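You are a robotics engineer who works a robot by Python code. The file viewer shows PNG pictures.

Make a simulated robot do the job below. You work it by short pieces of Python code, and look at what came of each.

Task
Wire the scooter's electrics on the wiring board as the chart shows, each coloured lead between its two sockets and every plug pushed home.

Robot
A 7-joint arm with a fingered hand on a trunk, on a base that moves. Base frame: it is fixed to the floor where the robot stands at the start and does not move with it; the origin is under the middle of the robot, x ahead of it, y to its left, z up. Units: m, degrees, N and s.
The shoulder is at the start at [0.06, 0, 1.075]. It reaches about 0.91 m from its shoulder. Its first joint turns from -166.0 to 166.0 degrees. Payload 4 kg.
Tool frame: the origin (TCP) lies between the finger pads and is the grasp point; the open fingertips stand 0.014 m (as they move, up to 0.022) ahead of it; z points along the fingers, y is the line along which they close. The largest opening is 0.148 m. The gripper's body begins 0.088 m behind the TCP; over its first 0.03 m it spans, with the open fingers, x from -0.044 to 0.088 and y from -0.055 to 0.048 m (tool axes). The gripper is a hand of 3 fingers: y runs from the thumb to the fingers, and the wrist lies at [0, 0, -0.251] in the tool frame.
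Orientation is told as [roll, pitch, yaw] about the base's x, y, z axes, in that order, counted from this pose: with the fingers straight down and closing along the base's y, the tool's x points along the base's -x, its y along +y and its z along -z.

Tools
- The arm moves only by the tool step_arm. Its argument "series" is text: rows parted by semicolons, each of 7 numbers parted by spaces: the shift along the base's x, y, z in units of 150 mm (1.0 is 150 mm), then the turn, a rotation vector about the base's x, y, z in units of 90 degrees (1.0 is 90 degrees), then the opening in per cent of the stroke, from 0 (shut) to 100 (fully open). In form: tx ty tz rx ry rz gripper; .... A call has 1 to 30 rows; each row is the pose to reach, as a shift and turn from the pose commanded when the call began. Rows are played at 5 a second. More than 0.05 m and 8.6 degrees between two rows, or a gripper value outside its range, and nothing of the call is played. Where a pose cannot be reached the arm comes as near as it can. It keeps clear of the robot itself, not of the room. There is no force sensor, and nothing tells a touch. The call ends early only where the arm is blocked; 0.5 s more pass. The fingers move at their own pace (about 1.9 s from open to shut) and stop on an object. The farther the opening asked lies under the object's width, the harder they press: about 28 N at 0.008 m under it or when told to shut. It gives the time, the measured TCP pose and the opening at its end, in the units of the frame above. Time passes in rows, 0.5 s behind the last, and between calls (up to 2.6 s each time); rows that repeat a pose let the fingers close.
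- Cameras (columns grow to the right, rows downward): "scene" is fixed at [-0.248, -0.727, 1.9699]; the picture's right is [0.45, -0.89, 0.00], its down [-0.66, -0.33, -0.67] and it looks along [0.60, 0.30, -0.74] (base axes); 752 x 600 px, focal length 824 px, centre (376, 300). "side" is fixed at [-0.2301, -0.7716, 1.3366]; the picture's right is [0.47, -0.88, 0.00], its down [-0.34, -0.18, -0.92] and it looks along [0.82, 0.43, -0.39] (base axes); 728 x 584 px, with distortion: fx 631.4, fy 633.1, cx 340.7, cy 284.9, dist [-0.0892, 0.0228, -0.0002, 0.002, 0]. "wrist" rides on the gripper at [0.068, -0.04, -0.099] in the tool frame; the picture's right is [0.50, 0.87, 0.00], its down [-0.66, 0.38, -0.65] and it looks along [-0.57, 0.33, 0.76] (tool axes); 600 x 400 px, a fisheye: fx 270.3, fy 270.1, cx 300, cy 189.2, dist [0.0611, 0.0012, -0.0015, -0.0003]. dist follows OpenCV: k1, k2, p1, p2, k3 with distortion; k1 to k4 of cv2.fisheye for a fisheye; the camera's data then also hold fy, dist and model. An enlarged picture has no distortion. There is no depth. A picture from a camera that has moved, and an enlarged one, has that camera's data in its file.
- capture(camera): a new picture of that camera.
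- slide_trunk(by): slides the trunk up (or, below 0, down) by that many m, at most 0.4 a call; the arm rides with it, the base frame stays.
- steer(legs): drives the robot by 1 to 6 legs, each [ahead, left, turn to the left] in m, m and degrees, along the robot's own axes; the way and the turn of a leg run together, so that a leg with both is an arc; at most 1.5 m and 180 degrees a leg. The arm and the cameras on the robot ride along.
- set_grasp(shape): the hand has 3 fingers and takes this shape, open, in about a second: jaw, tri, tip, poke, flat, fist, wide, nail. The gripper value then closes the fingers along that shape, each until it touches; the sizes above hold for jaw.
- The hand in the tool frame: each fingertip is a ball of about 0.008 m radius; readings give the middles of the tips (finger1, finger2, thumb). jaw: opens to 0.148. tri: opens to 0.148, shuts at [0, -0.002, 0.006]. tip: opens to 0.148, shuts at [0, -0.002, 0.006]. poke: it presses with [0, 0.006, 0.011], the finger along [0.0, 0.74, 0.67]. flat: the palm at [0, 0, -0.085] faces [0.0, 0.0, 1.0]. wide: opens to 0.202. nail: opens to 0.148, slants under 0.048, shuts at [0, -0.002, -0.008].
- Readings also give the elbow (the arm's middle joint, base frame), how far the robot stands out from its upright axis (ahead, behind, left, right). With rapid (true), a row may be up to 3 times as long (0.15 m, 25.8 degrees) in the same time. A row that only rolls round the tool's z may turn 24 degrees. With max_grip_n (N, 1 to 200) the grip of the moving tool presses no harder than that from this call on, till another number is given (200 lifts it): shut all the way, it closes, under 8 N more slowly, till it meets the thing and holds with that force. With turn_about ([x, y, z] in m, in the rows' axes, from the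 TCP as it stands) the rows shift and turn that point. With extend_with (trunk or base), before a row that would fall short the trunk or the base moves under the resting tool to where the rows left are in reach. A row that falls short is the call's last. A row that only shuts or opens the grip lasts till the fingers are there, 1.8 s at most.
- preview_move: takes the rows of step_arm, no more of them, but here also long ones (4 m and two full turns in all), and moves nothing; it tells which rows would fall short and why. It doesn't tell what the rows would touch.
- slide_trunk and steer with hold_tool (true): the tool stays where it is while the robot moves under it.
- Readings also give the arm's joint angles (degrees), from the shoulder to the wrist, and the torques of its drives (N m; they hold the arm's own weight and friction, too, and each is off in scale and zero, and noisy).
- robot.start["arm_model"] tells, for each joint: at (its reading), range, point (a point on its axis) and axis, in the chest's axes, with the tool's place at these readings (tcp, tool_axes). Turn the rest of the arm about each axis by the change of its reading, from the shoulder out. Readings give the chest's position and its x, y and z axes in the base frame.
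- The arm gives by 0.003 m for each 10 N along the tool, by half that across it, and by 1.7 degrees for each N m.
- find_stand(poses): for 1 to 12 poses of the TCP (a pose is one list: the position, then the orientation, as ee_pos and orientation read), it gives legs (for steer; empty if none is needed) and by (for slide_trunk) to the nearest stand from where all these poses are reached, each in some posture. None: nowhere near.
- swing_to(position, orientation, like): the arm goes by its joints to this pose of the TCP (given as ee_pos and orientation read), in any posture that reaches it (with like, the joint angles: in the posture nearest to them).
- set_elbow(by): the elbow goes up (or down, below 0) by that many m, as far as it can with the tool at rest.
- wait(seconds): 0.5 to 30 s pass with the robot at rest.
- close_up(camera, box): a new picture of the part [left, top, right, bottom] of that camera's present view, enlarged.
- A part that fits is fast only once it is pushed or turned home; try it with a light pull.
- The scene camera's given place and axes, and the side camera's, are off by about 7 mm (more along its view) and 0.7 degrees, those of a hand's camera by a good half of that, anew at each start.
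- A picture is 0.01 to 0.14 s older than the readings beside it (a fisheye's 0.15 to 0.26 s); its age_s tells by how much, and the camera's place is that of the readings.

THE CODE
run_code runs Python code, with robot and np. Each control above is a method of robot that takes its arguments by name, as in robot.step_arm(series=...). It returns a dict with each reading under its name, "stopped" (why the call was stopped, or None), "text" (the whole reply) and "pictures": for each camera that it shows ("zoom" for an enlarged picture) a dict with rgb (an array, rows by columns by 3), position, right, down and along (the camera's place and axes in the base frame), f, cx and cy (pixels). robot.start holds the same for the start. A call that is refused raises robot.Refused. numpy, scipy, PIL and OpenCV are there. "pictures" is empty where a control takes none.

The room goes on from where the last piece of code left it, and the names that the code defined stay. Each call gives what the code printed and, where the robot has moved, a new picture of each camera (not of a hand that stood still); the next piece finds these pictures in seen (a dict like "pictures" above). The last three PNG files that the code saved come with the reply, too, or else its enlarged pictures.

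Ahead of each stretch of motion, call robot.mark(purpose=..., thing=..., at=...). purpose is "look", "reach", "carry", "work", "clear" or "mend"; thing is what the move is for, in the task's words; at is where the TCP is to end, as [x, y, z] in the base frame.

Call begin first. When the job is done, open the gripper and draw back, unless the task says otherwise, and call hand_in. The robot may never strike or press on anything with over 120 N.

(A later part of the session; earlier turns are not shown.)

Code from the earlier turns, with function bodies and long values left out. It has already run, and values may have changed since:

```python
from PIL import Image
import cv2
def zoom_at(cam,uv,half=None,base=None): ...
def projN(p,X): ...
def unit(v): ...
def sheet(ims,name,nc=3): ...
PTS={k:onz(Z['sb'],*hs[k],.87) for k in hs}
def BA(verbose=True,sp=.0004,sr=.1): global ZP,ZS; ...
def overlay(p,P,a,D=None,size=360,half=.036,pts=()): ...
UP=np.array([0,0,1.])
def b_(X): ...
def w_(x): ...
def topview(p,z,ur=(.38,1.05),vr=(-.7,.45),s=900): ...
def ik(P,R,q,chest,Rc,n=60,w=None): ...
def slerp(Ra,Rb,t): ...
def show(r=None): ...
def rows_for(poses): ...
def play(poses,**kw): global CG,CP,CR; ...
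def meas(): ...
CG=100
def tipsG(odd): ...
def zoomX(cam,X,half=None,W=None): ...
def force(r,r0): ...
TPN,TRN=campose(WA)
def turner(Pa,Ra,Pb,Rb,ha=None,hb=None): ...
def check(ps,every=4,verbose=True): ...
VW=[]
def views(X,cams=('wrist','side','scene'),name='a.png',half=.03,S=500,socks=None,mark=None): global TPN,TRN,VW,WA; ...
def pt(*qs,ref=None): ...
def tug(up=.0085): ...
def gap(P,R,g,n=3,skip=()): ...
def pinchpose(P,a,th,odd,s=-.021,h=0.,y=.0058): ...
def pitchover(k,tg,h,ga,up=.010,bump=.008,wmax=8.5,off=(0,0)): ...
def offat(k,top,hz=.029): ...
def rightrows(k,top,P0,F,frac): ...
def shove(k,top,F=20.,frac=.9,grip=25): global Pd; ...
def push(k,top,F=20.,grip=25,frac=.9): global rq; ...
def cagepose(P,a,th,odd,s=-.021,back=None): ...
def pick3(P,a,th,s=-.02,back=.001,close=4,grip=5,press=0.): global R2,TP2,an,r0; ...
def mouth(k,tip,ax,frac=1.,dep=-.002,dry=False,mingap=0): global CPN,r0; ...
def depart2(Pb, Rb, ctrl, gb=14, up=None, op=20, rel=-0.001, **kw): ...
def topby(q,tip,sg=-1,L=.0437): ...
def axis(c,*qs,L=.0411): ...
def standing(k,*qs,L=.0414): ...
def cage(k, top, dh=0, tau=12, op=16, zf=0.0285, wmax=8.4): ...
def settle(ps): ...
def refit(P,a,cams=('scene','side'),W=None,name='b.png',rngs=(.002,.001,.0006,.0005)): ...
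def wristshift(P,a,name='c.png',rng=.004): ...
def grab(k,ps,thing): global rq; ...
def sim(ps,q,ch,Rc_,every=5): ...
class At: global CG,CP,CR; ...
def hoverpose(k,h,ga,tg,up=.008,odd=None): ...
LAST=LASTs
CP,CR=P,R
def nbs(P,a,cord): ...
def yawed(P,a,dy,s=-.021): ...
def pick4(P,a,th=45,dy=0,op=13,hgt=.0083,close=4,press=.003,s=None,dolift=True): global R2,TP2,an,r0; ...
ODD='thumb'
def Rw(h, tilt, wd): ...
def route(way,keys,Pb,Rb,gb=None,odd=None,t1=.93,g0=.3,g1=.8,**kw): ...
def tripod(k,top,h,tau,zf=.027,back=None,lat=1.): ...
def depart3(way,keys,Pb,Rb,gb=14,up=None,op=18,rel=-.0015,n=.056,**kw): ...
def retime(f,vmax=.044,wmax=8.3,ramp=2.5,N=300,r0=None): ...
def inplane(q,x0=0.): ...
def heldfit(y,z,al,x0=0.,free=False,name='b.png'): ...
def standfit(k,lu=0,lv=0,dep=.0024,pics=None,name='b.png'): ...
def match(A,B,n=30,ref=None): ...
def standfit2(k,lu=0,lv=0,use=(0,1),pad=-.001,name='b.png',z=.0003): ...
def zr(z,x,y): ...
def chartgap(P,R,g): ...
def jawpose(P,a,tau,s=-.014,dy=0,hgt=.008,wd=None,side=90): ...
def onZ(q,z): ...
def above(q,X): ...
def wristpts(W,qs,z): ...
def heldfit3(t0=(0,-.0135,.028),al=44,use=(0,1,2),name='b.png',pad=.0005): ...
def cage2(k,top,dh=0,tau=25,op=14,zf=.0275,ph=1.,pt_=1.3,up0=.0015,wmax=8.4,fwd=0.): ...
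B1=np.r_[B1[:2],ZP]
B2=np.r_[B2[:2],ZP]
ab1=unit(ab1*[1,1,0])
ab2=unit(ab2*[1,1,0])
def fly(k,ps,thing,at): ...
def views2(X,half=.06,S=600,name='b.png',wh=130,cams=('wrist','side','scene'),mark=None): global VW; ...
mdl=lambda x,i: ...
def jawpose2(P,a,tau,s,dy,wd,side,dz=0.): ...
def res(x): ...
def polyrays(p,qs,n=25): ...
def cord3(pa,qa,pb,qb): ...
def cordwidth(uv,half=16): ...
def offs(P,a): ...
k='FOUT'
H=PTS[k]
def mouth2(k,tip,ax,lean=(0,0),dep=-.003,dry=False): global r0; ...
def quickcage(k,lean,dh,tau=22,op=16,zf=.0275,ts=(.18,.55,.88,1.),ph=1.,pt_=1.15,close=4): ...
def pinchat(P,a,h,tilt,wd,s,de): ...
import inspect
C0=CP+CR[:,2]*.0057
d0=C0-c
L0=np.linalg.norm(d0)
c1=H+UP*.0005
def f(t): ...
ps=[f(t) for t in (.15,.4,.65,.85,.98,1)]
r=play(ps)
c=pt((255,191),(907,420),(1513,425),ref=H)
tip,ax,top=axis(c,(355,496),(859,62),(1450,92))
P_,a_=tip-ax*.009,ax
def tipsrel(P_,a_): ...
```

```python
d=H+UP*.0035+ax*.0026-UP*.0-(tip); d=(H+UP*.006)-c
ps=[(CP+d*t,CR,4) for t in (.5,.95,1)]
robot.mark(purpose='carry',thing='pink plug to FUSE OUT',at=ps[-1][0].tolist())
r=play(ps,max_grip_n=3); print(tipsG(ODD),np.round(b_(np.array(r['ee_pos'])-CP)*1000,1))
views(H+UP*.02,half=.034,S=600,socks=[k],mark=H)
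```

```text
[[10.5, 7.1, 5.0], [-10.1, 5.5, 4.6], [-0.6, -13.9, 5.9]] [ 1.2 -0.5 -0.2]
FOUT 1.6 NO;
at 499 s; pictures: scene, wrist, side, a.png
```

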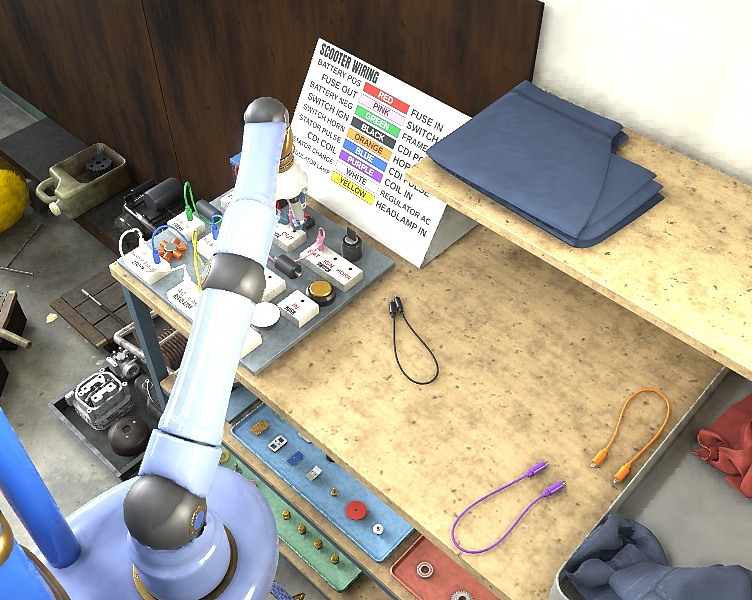

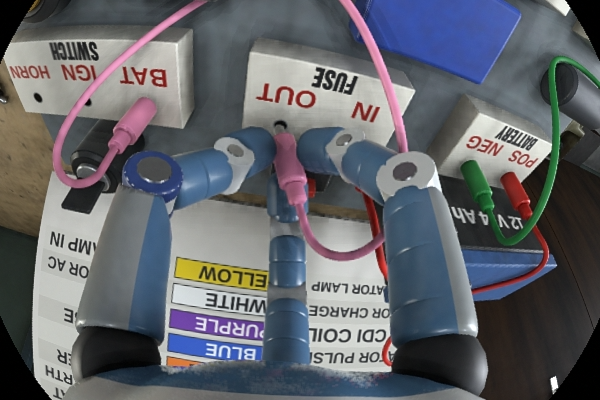

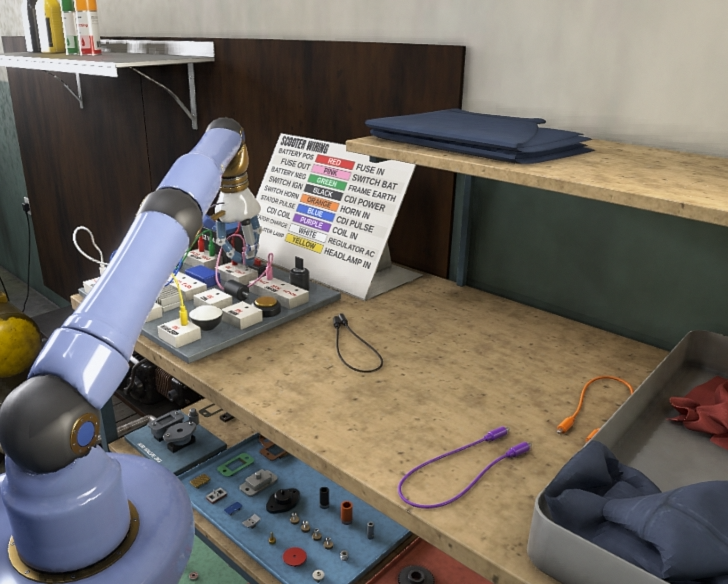

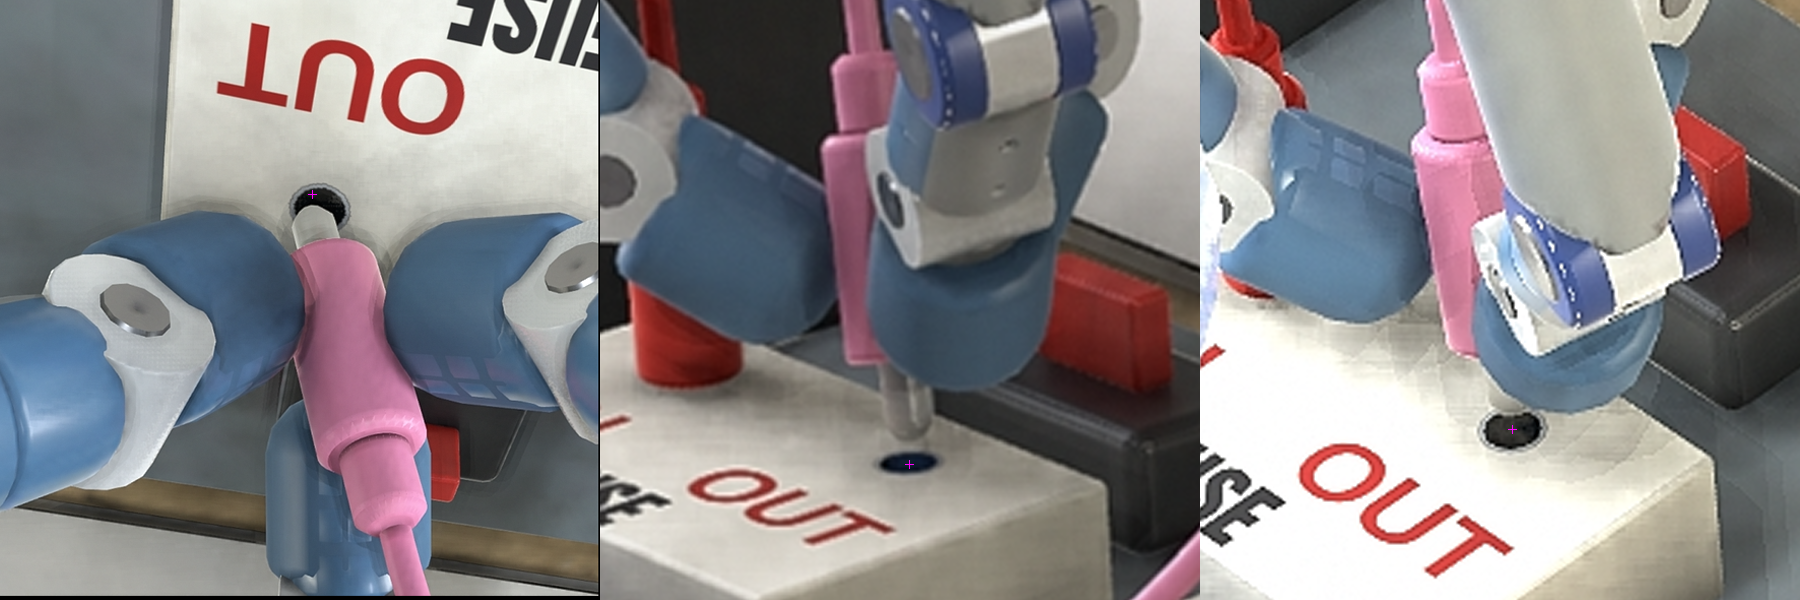

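```python
c=pt((308,213),(906,416),(1511,394),ref=H)
tip,ax,top=axis(c,(381,499),(862,58),(1451,68))
P_,a_=tip-ax*.009,ax
tipsrel(P_,a_)
sheet([overlay(v[0],P_,a_,size=600,half=.034) for v in VW],'b.png',3)
```

```text
point [-0.6 -0.4  5.9] miss [0.8 0.3 0.5]
lean [ 7.8 16.3] res 1.4 tip [-0.9 -1.2  3.4]
tip in hand [  6.7 -10.7  24.7] alpha 21.1 beta 9.7 len 43.4
tips along/off [(14.8, 12.4), (18.0, 14.7), (8.4, 10.7)]
axis at tips [ 3.2 -3.4  5.7] -11.6
at 499 s; pictures: b.png
```

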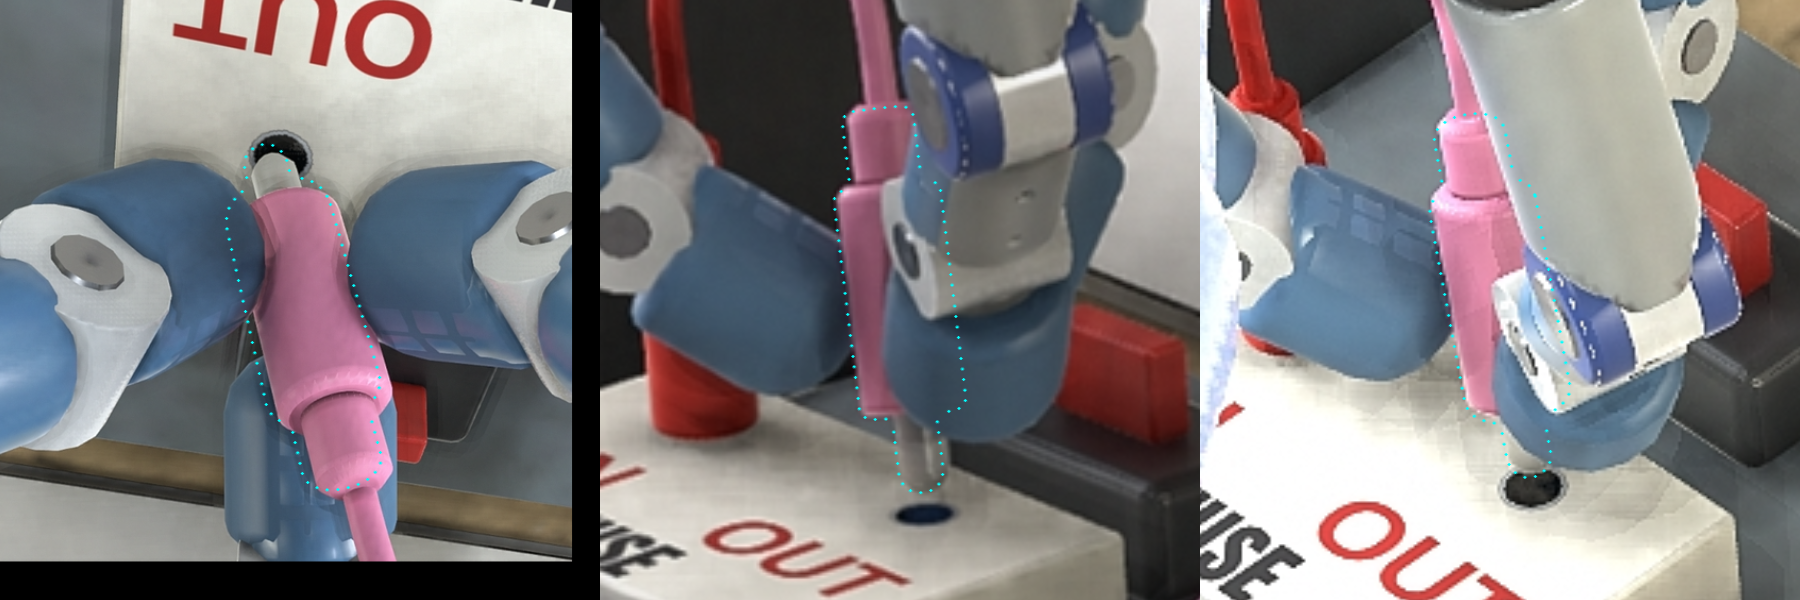

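```python
P0=CP.copy(); r0=LAST; o=w_([.0003,.0003,0]); sh=w_([-.0026,-.0056,.0006])
ps=[(P0+o-UP*.003,CR,4),(P0+o-UP*.0065,CR,4),(P0+o-UP*.0075,CR,4)]+[(P0+o-UP*.0078+sh*t,CR,4) for t in (.3,.7,1)]
robot.mark(purpose='carry',thing='pink plug into FUSE OUT',at=ps[-1][0].tolist())
r=play(ps); print(tipsG(ODD),np.round(b_(np.array(r['ee_pos'])-CP)*1000,1),force(r,r0)); rq=r0
views(H+UP*.02,half=.034,S=600,mark=H)
```

```text
[[10.9, 7.4, 5.9], [-10.3, 5.6, 4.3], [0.2, -13.2, 4.7]] [1.  1.3 0.3] [0.2 1.  2.5]
at 500 s; pictures: scene, wrist, side, a.png
```

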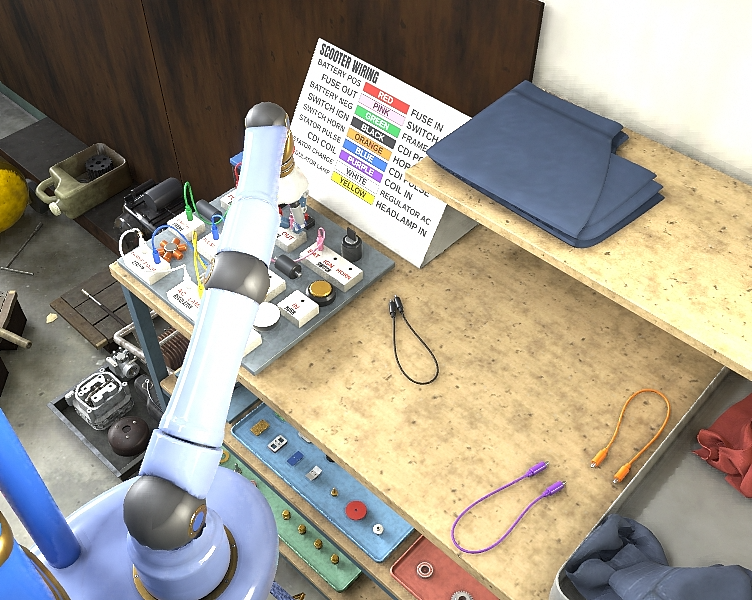

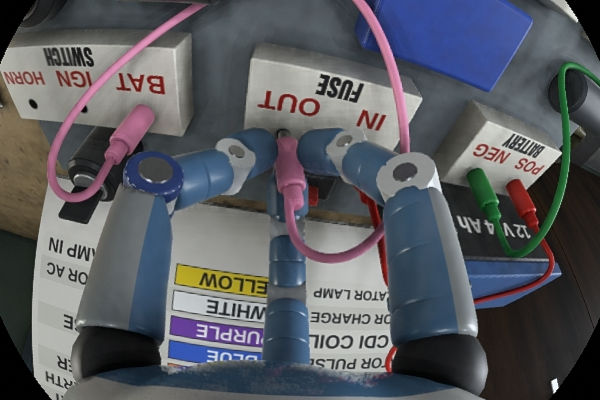

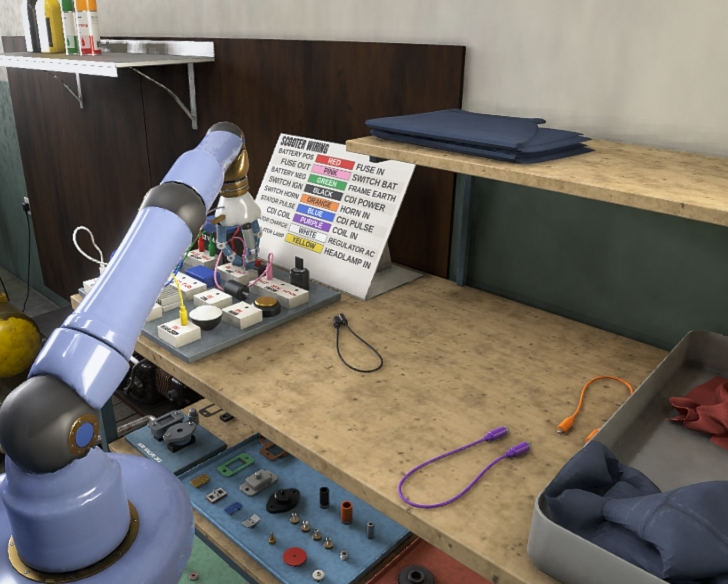

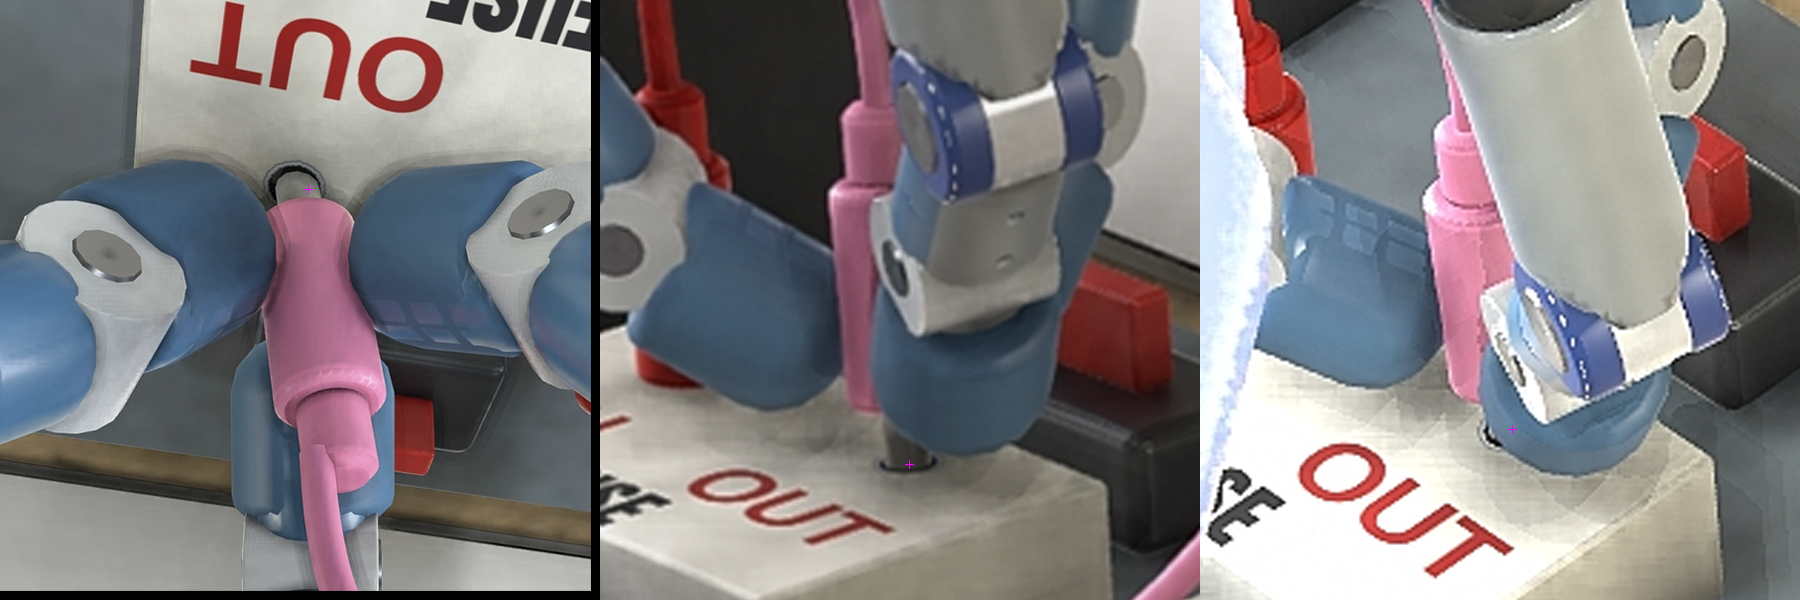

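```python
top=standing(k,(364,474),(872,113),(1466,131))
top2=standing(k,(872,113),(1466,131))
a_=unit(H-top); tipsrel(H+UP*.0003-a_*.0064,a_)
print([round((TPN+TRN@np.array(t))[2]*1000-ZS*1000,1) for t in LAST['fingertips']])
```

```text
top [ 3.8  8.  39.6] lean [ 5.5 11.5] res 1.5
top [ 2.1  5.8 40.7] lean [3.  8.1] res 0.3
tips along/off [(11.3, 10.8), (15.7, 12.7), (8.6, 14.0)]
axis at tips [2.3 0.8 5.7] -11.1
[np.float64(16.3), np.float64(20.7), np.float64(17.9)]
at 500 s; pictures: none, as the robot has not moved
```

```python
C0=CP+CR[:,2]*.005; R1=Rw(252,3,200); sh=w_([-.0013,-.0031,0])
ps=[(C0+sh*t-slerp(CR,R1,t)[:,2]*.005,slerp(CR,R1,t),4) for t in (.5,1)]
check(ps,verbose=False)
robot.mark(purpose='work',thing='push the pink plug home in FUSE OUT',at=(ps[-1][0]-UP*.007).tolist())
r=play(ps); rq=LAST
r=play([(CP.copy(),CR,0)],max_grip_n=25); print(tipsG(ODD),np.round(b_(np.array(r['ee_pos'])-CP)*1000,1),force(r,r0))
views(H+UP*.02,half=.034,S=600,mark=H)
print([round((TPN+TRN@np.array(t))[2]*1000-ZS*1000,1) for t in LAST['fingertips']])
```

```text
rows 2 ik err 0.002 shelf gap 0.185 joint margin 11 lowest [44, 45]
[[9.5, 7.5, 3.9], [-8.1, 4.8, 2.6], [0.2, -12.0, 4.8]] [-1.8  0.6 -0.7] [ 0.6  1.8 -0. ]
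[np.float64(17.7), np.float64(19.6), np.float64(16.5)]
at 502 s; pictures: scene, wrist, side, a.png
```

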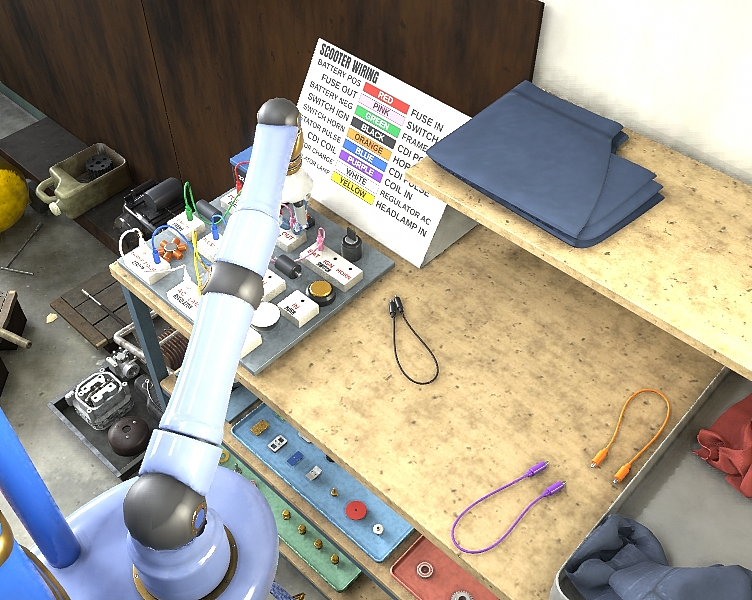

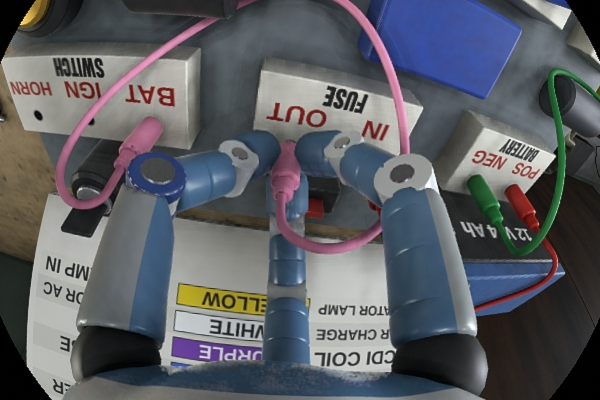

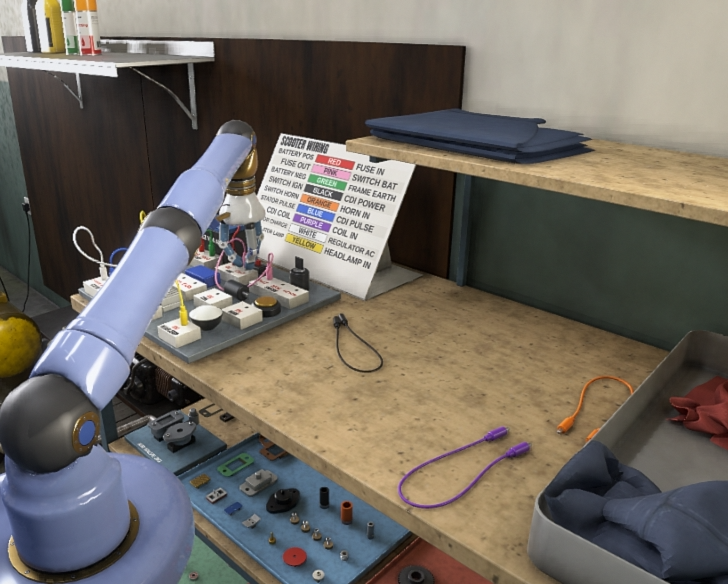

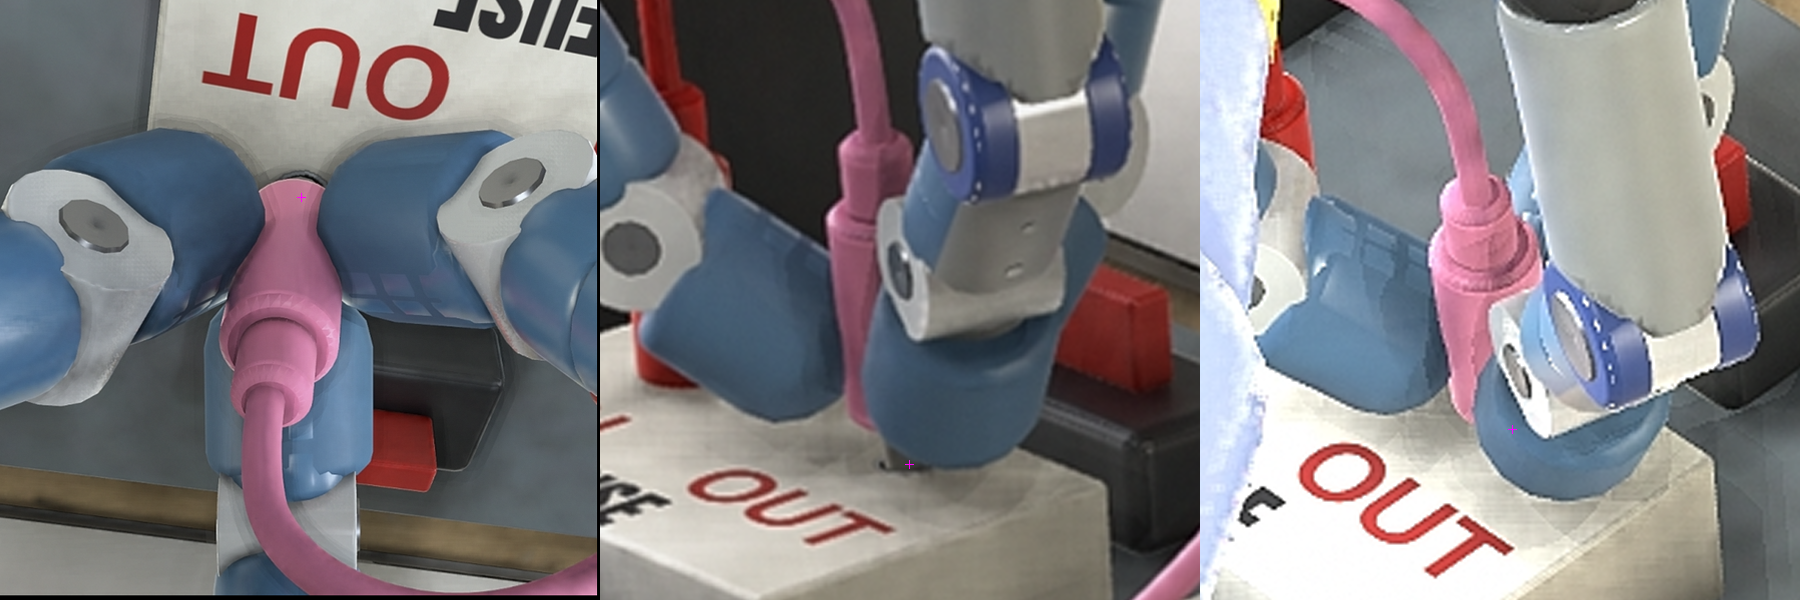

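```python
top=standing(k,(265,393),(874,143),(1476,198))
top2=standing(k,(874,143),(1476,198))
show(); print(b_(CP)); print(meas()[1]@CR.T)
```

```text
top [-5.4 -4.  41.1] lean [-7.4 -5.5] res 0.5
top [-4.9 -3.5 41. ] lean [-6.9 -4.8] res 0.1
t 501.7 tcp(b) [0.7375 0.1691 0.8796] ori [2.1, -2.6, -34.1] open 0.0124 q [-25.5, 64.3, 37.2, 16.9, -34.8, 98.6, -36.0] elbow [ 0.4605 -0.0003  1.0345] chest [ 0.1255 -0.159   0.9139]
tips [  9.5   7.5   3.9  -8.1   4.8   2.6   0.2 -12.    4.8] tau [0.71, -28.86, 1.0, -4.24, -0.24, 0.28, -0.05]
[0.7393 0.1685 0.8803]
[[ 1.      0.0017 -0.0052]
 [-0.0018  1.     -0.0017]
 [ 0.0052  0.0017  1.    ]]
at 502 s; pictures: none, as the robot has not moved
```

```python
C0=CP+CR[:,2]*.005; R1=Rw(252,4.5,200); sh=w_([.0022,.0020,0])
ps=[(C0+sh*t-UP*d-slerp(CR,R1,t)[:,2]*.005,slerp(CR,R1,t),0) for t,d in ((.6,.001),(1,.003),(1,.008),(1,.012),(1,.0135))]
check(ps,every=1)
print(robot.preview_move(series=rows_for(ps))['text'])
```

```text
0 [-26  65  37  16 -35  98 -36] [0.741 0.17  0.879] 0.186
   1 [-24  63  37  22 -34  95 -35] [0.741 0.17  0.877] 0.183
   2 [-23  62  37  25 -34  94 -34] [0.741 0.17  0.872] 0.182
   3 [-22  61  38  27 -34  92 -33] [0.741 0.17  0.868] 0.181
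   4 [-22  61  38  27 -34  92 -33] [0.741 0.17  0.867] 0.181
rows 5 ik err 0.0002 shelf gap 0.181 joint margin 14 lowest [44, 42, 37, 33, 31]
every row is in reach
fingertips at the last pose, as now bent (base frame): [[0.757, -0.029, 0.863], [0.769, -0.041, 0.865], [0.754, -0.05, 0.861]]
at 502 s; pictures: scene, wrist, side
```

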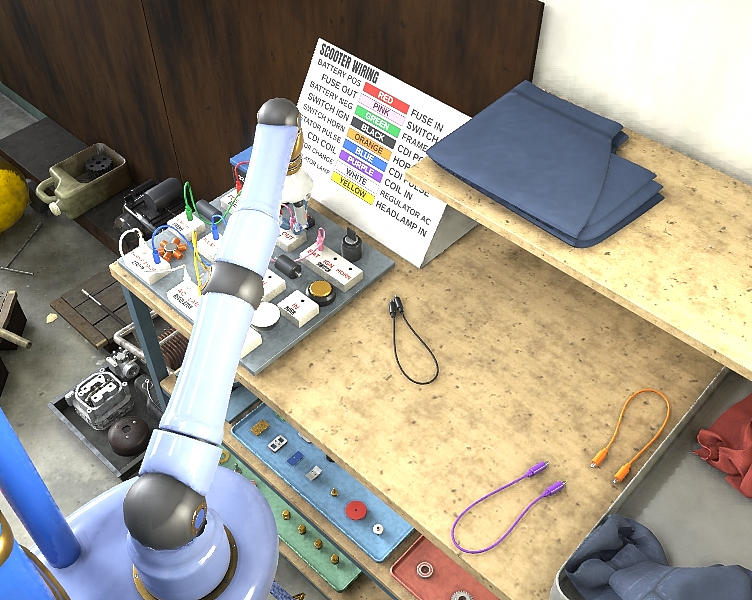

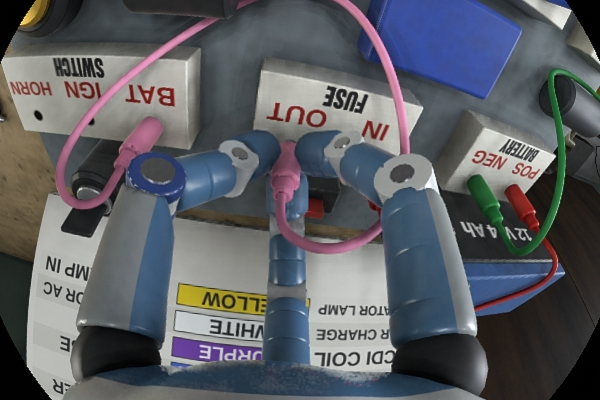

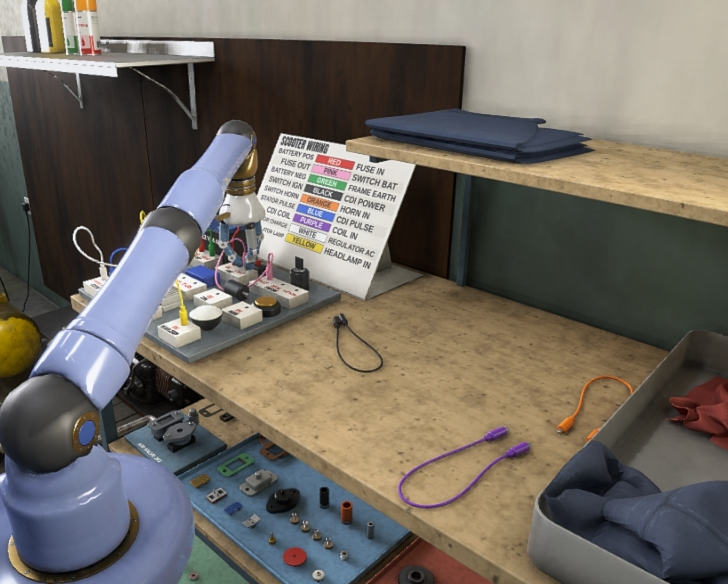

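```python
R1=Rw(252,3.8,200); sh=w_([.0014,.0021,0])
ps=[(C0+sh*t-UP*d-slerp(CR,R1,t)[:,2]*.005,slerp(CR,R1,t),0) for t,d in ((.7,.001),(1,.003),(1,.008),(1,.0125),(1,.0145))]
z0=LAST['ee_pos'][2]
r=play(ps,max_grip_n=25); Pd=CP.copy(); print('F',force(r,rq),'down',round((z0-r['ee_pos'][2])*1000,1),'lag',np.round(b_(np.array(r['ee_pos'])-CP)*1000,1),tipsG(ODD))
views(H+UP*.016,half=.03,mark=H,name='b.png')
print([round((TPN+TRN@np.array(t))[2]*1000-ZS*1000,1) for t in LAST['fingertips']])
```

```text
F [-2.9 -1.1 12.5] down 7.1 lag [-0.  -0.   6.7] [[8.1, 8.2, 4.2], [-8.1, 4.8, 2.6], [-0.2, -11.1, 4.1]]
[np.float64(9.3), np.float64(11.6), np.float64(9.0)]
at 503 s; pictures: scene, wrist, side, b.png
```

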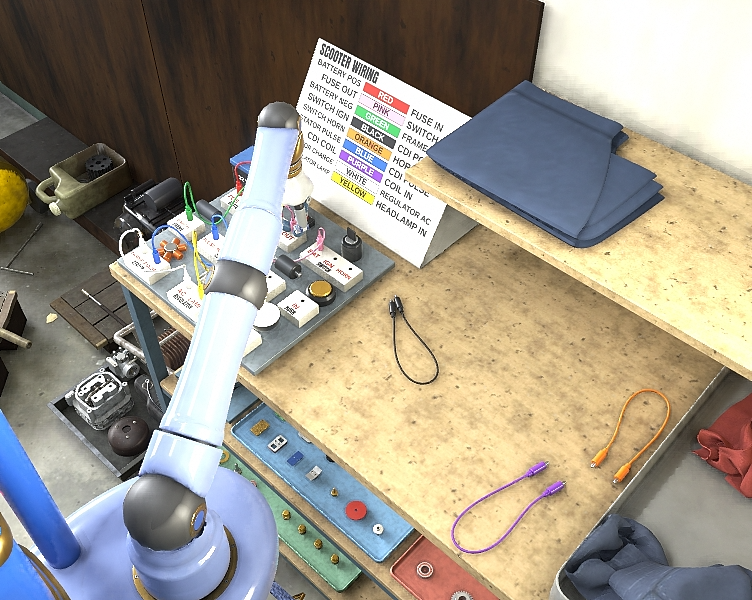

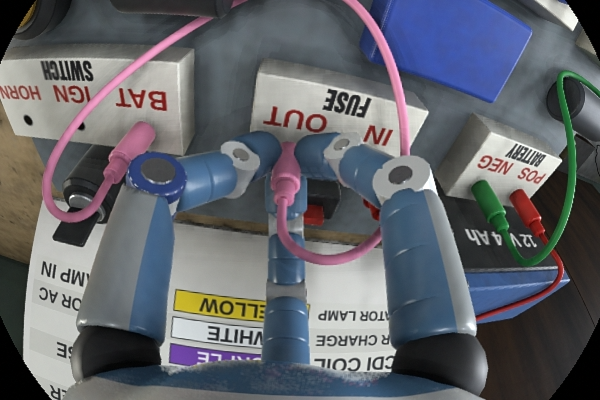

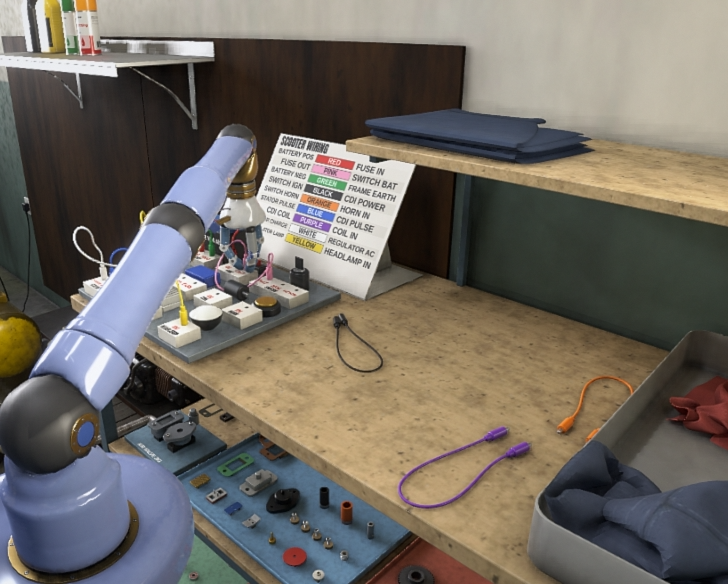

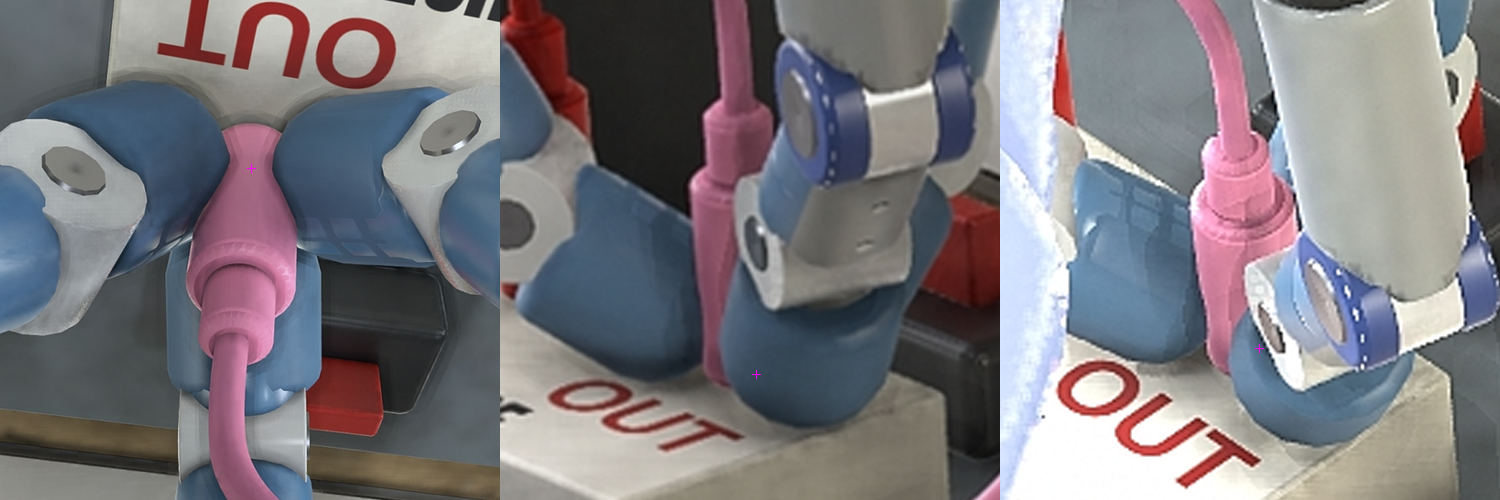

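```python
X=pt((237,335),(738,113),(1236,150),ref=H)
X=pt((738,113),(1236,150),ref=H)
X=pt((738,183),(1243,208),ref=H)
# the same for the pink plug already home
views(PTS['SBAT']+UP*.016,half=.03,mark=PTS['SBAT'],name='a.png',cams=('side','scene'))
```

```text
point [-2.3 -1.7 34. ] miss [1.1 0.5 0.6]
point [-1.7 -1.4 34.2] miss [0. 0.]
point [-2.4 -2.  25.7] miss [0.3 0.3]
at 503 s; pictures: a.png
```

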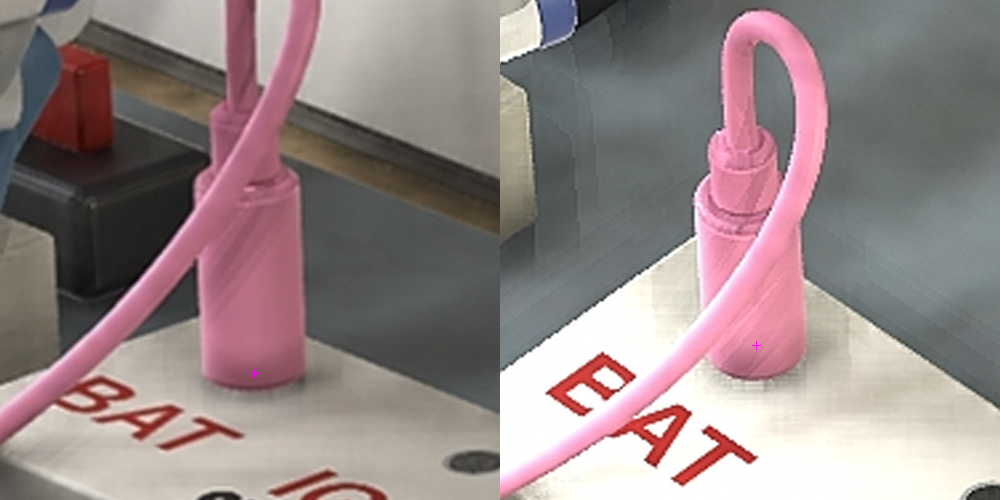

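```python
robot.mark(purpose='work',thing='light pull on the pink plug in FUSE OUT',at=(Pd+UP*.0095).tolist())
tug(.0097)
views(H+UP*.016,half=.03,mark=H,name='b.png')
```

```text
pull F [-5.3 -2.3 -8.1] rose 0.6 lag [-0.8  0.1 -2.4]
at 504 s; pictures: scene, wrist, side, b.png
```

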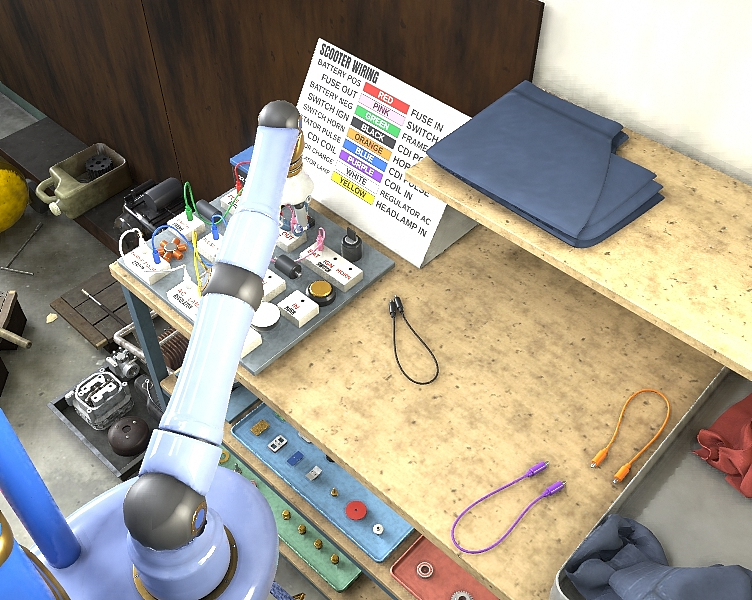

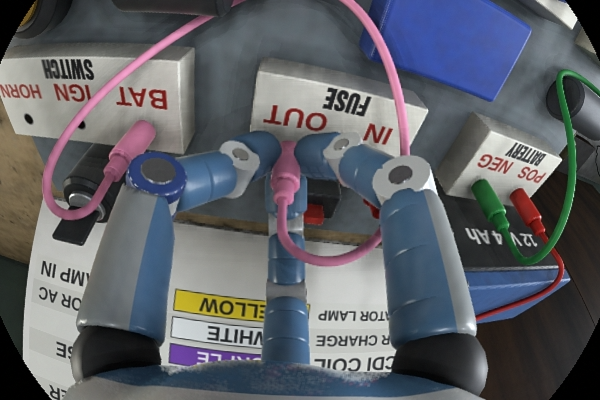

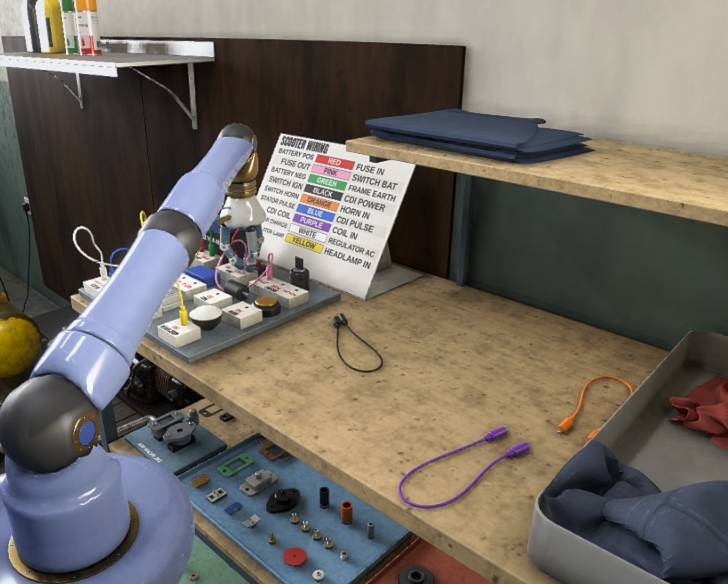

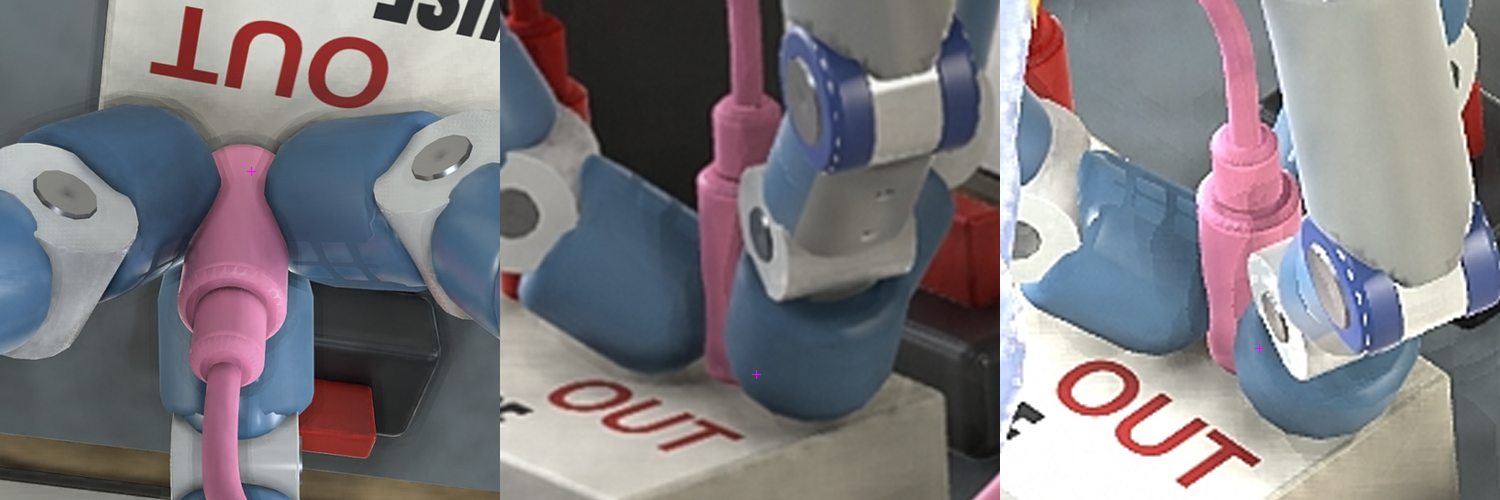

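```python
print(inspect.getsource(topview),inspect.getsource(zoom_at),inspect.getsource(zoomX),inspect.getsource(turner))
print(b_(B1),b_(B2))
X=(B1+B2)/2-ab1*.03
p1=zoomX('scene',X); p2=zoomX('side',X)
sheet([cv2.resize(p1['rgb'],(900,720)),cv2.resize(p2['rgb'],(900,720))],'a.png',2)
```

```text
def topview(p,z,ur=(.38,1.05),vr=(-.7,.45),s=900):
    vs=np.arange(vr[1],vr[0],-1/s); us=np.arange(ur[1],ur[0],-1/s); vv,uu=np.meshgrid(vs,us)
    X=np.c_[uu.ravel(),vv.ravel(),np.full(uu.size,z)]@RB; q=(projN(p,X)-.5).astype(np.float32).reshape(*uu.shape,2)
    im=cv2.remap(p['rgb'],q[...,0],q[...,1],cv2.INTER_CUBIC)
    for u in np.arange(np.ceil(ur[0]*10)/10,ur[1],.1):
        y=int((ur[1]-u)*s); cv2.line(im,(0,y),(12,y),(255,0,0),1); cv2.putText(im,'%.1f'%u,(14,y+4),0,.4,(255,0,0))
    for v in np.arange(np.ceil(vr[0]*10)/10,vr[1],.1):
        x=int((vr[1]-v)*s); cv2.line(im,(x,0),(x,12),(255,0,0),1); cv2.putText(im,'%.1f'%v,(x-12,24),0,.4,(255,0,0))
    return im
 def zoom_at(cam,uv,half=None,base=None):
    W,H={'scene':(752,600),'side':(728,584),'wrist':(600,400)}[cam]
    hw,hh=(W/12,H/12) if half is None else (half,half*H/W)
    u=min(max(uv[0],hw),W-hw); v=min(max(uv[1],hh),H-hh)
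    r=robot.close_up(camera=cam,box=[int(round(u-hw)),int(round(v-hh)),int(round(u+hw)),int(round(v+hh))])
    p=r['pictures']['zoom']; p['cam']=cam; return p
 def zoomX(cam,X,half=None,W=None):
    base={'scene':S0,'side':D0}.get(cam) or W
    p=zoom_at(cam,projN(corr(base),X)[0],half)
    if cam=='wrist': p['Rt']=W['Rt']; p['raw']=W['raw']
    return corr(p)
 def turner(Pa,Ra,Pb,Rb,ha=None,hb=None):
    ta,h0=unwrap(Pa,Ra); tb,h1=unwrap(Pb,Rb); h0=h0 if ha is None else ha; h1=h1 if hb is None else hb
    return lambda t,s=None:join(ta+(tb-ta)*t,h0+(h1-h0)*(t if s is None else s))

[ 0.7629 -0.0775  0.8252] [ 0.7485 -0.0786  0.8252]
at 504 s; pictures: a.png
```

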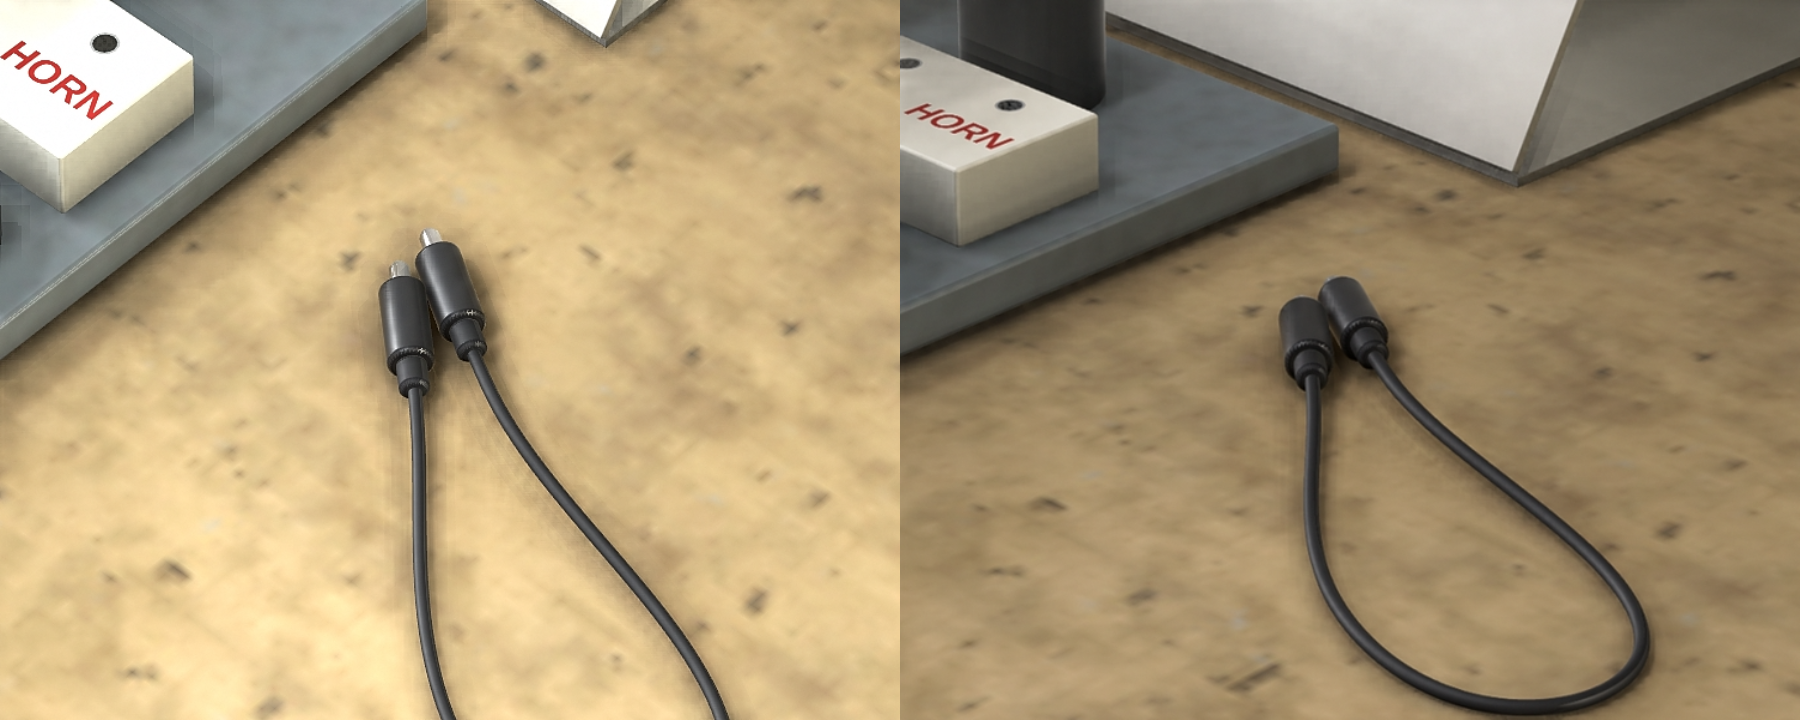

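```python
pz=zoomX('scene',X-ab1*.03,half=90)
im=topview(pz,ZP,(.60,.82),(-.28,.0),3500)
def tv(X,ur=(.60,.82),vr=(-.28,.0),s=3500):
    x=b_(X); return (int((vr[1]-x[1])*s),int((ur[1]-x[0])*s))
for P,a in ((B1,ab1),(B2,ab2)):
    for s_ in (.009,0,-.026,-.0347): cv2.circle(im,tv(P+a*s_),2,(0,255,255),-1)
Image.fromarray(im).save('a.png')
print(np.degrees(np.arctan2(b_(ab1)[1],b_(ab1)[0])),np.degrees(np.arctan2(b_(ab2)[1],b_(ab2)[0])))
# horn block corner
Cn=w_([.585,-.004,ZS])
ims=[]
for c_ in ('scene','side'):
    p=zoomX(c_,Cn); im=p['rgb'].copy()
    for uv in ((.585,-.004),(.633,-.004),(.585,.052),(.633,.052)):
        q=projN(p,w_([*uv,ZS]))[0]; cv2.drawMarker(im,(int(q[0]),int(q[1])),(255,0,255),cv2.MARKER_CROSS,10,1)
    ims.append(cv2.resize(im,(900,720)))
sheet(ims,'b.png',2)
```

```text
58.02178101438101 47.74356132141963
at 504 s; pictures: a.png, b.png
```

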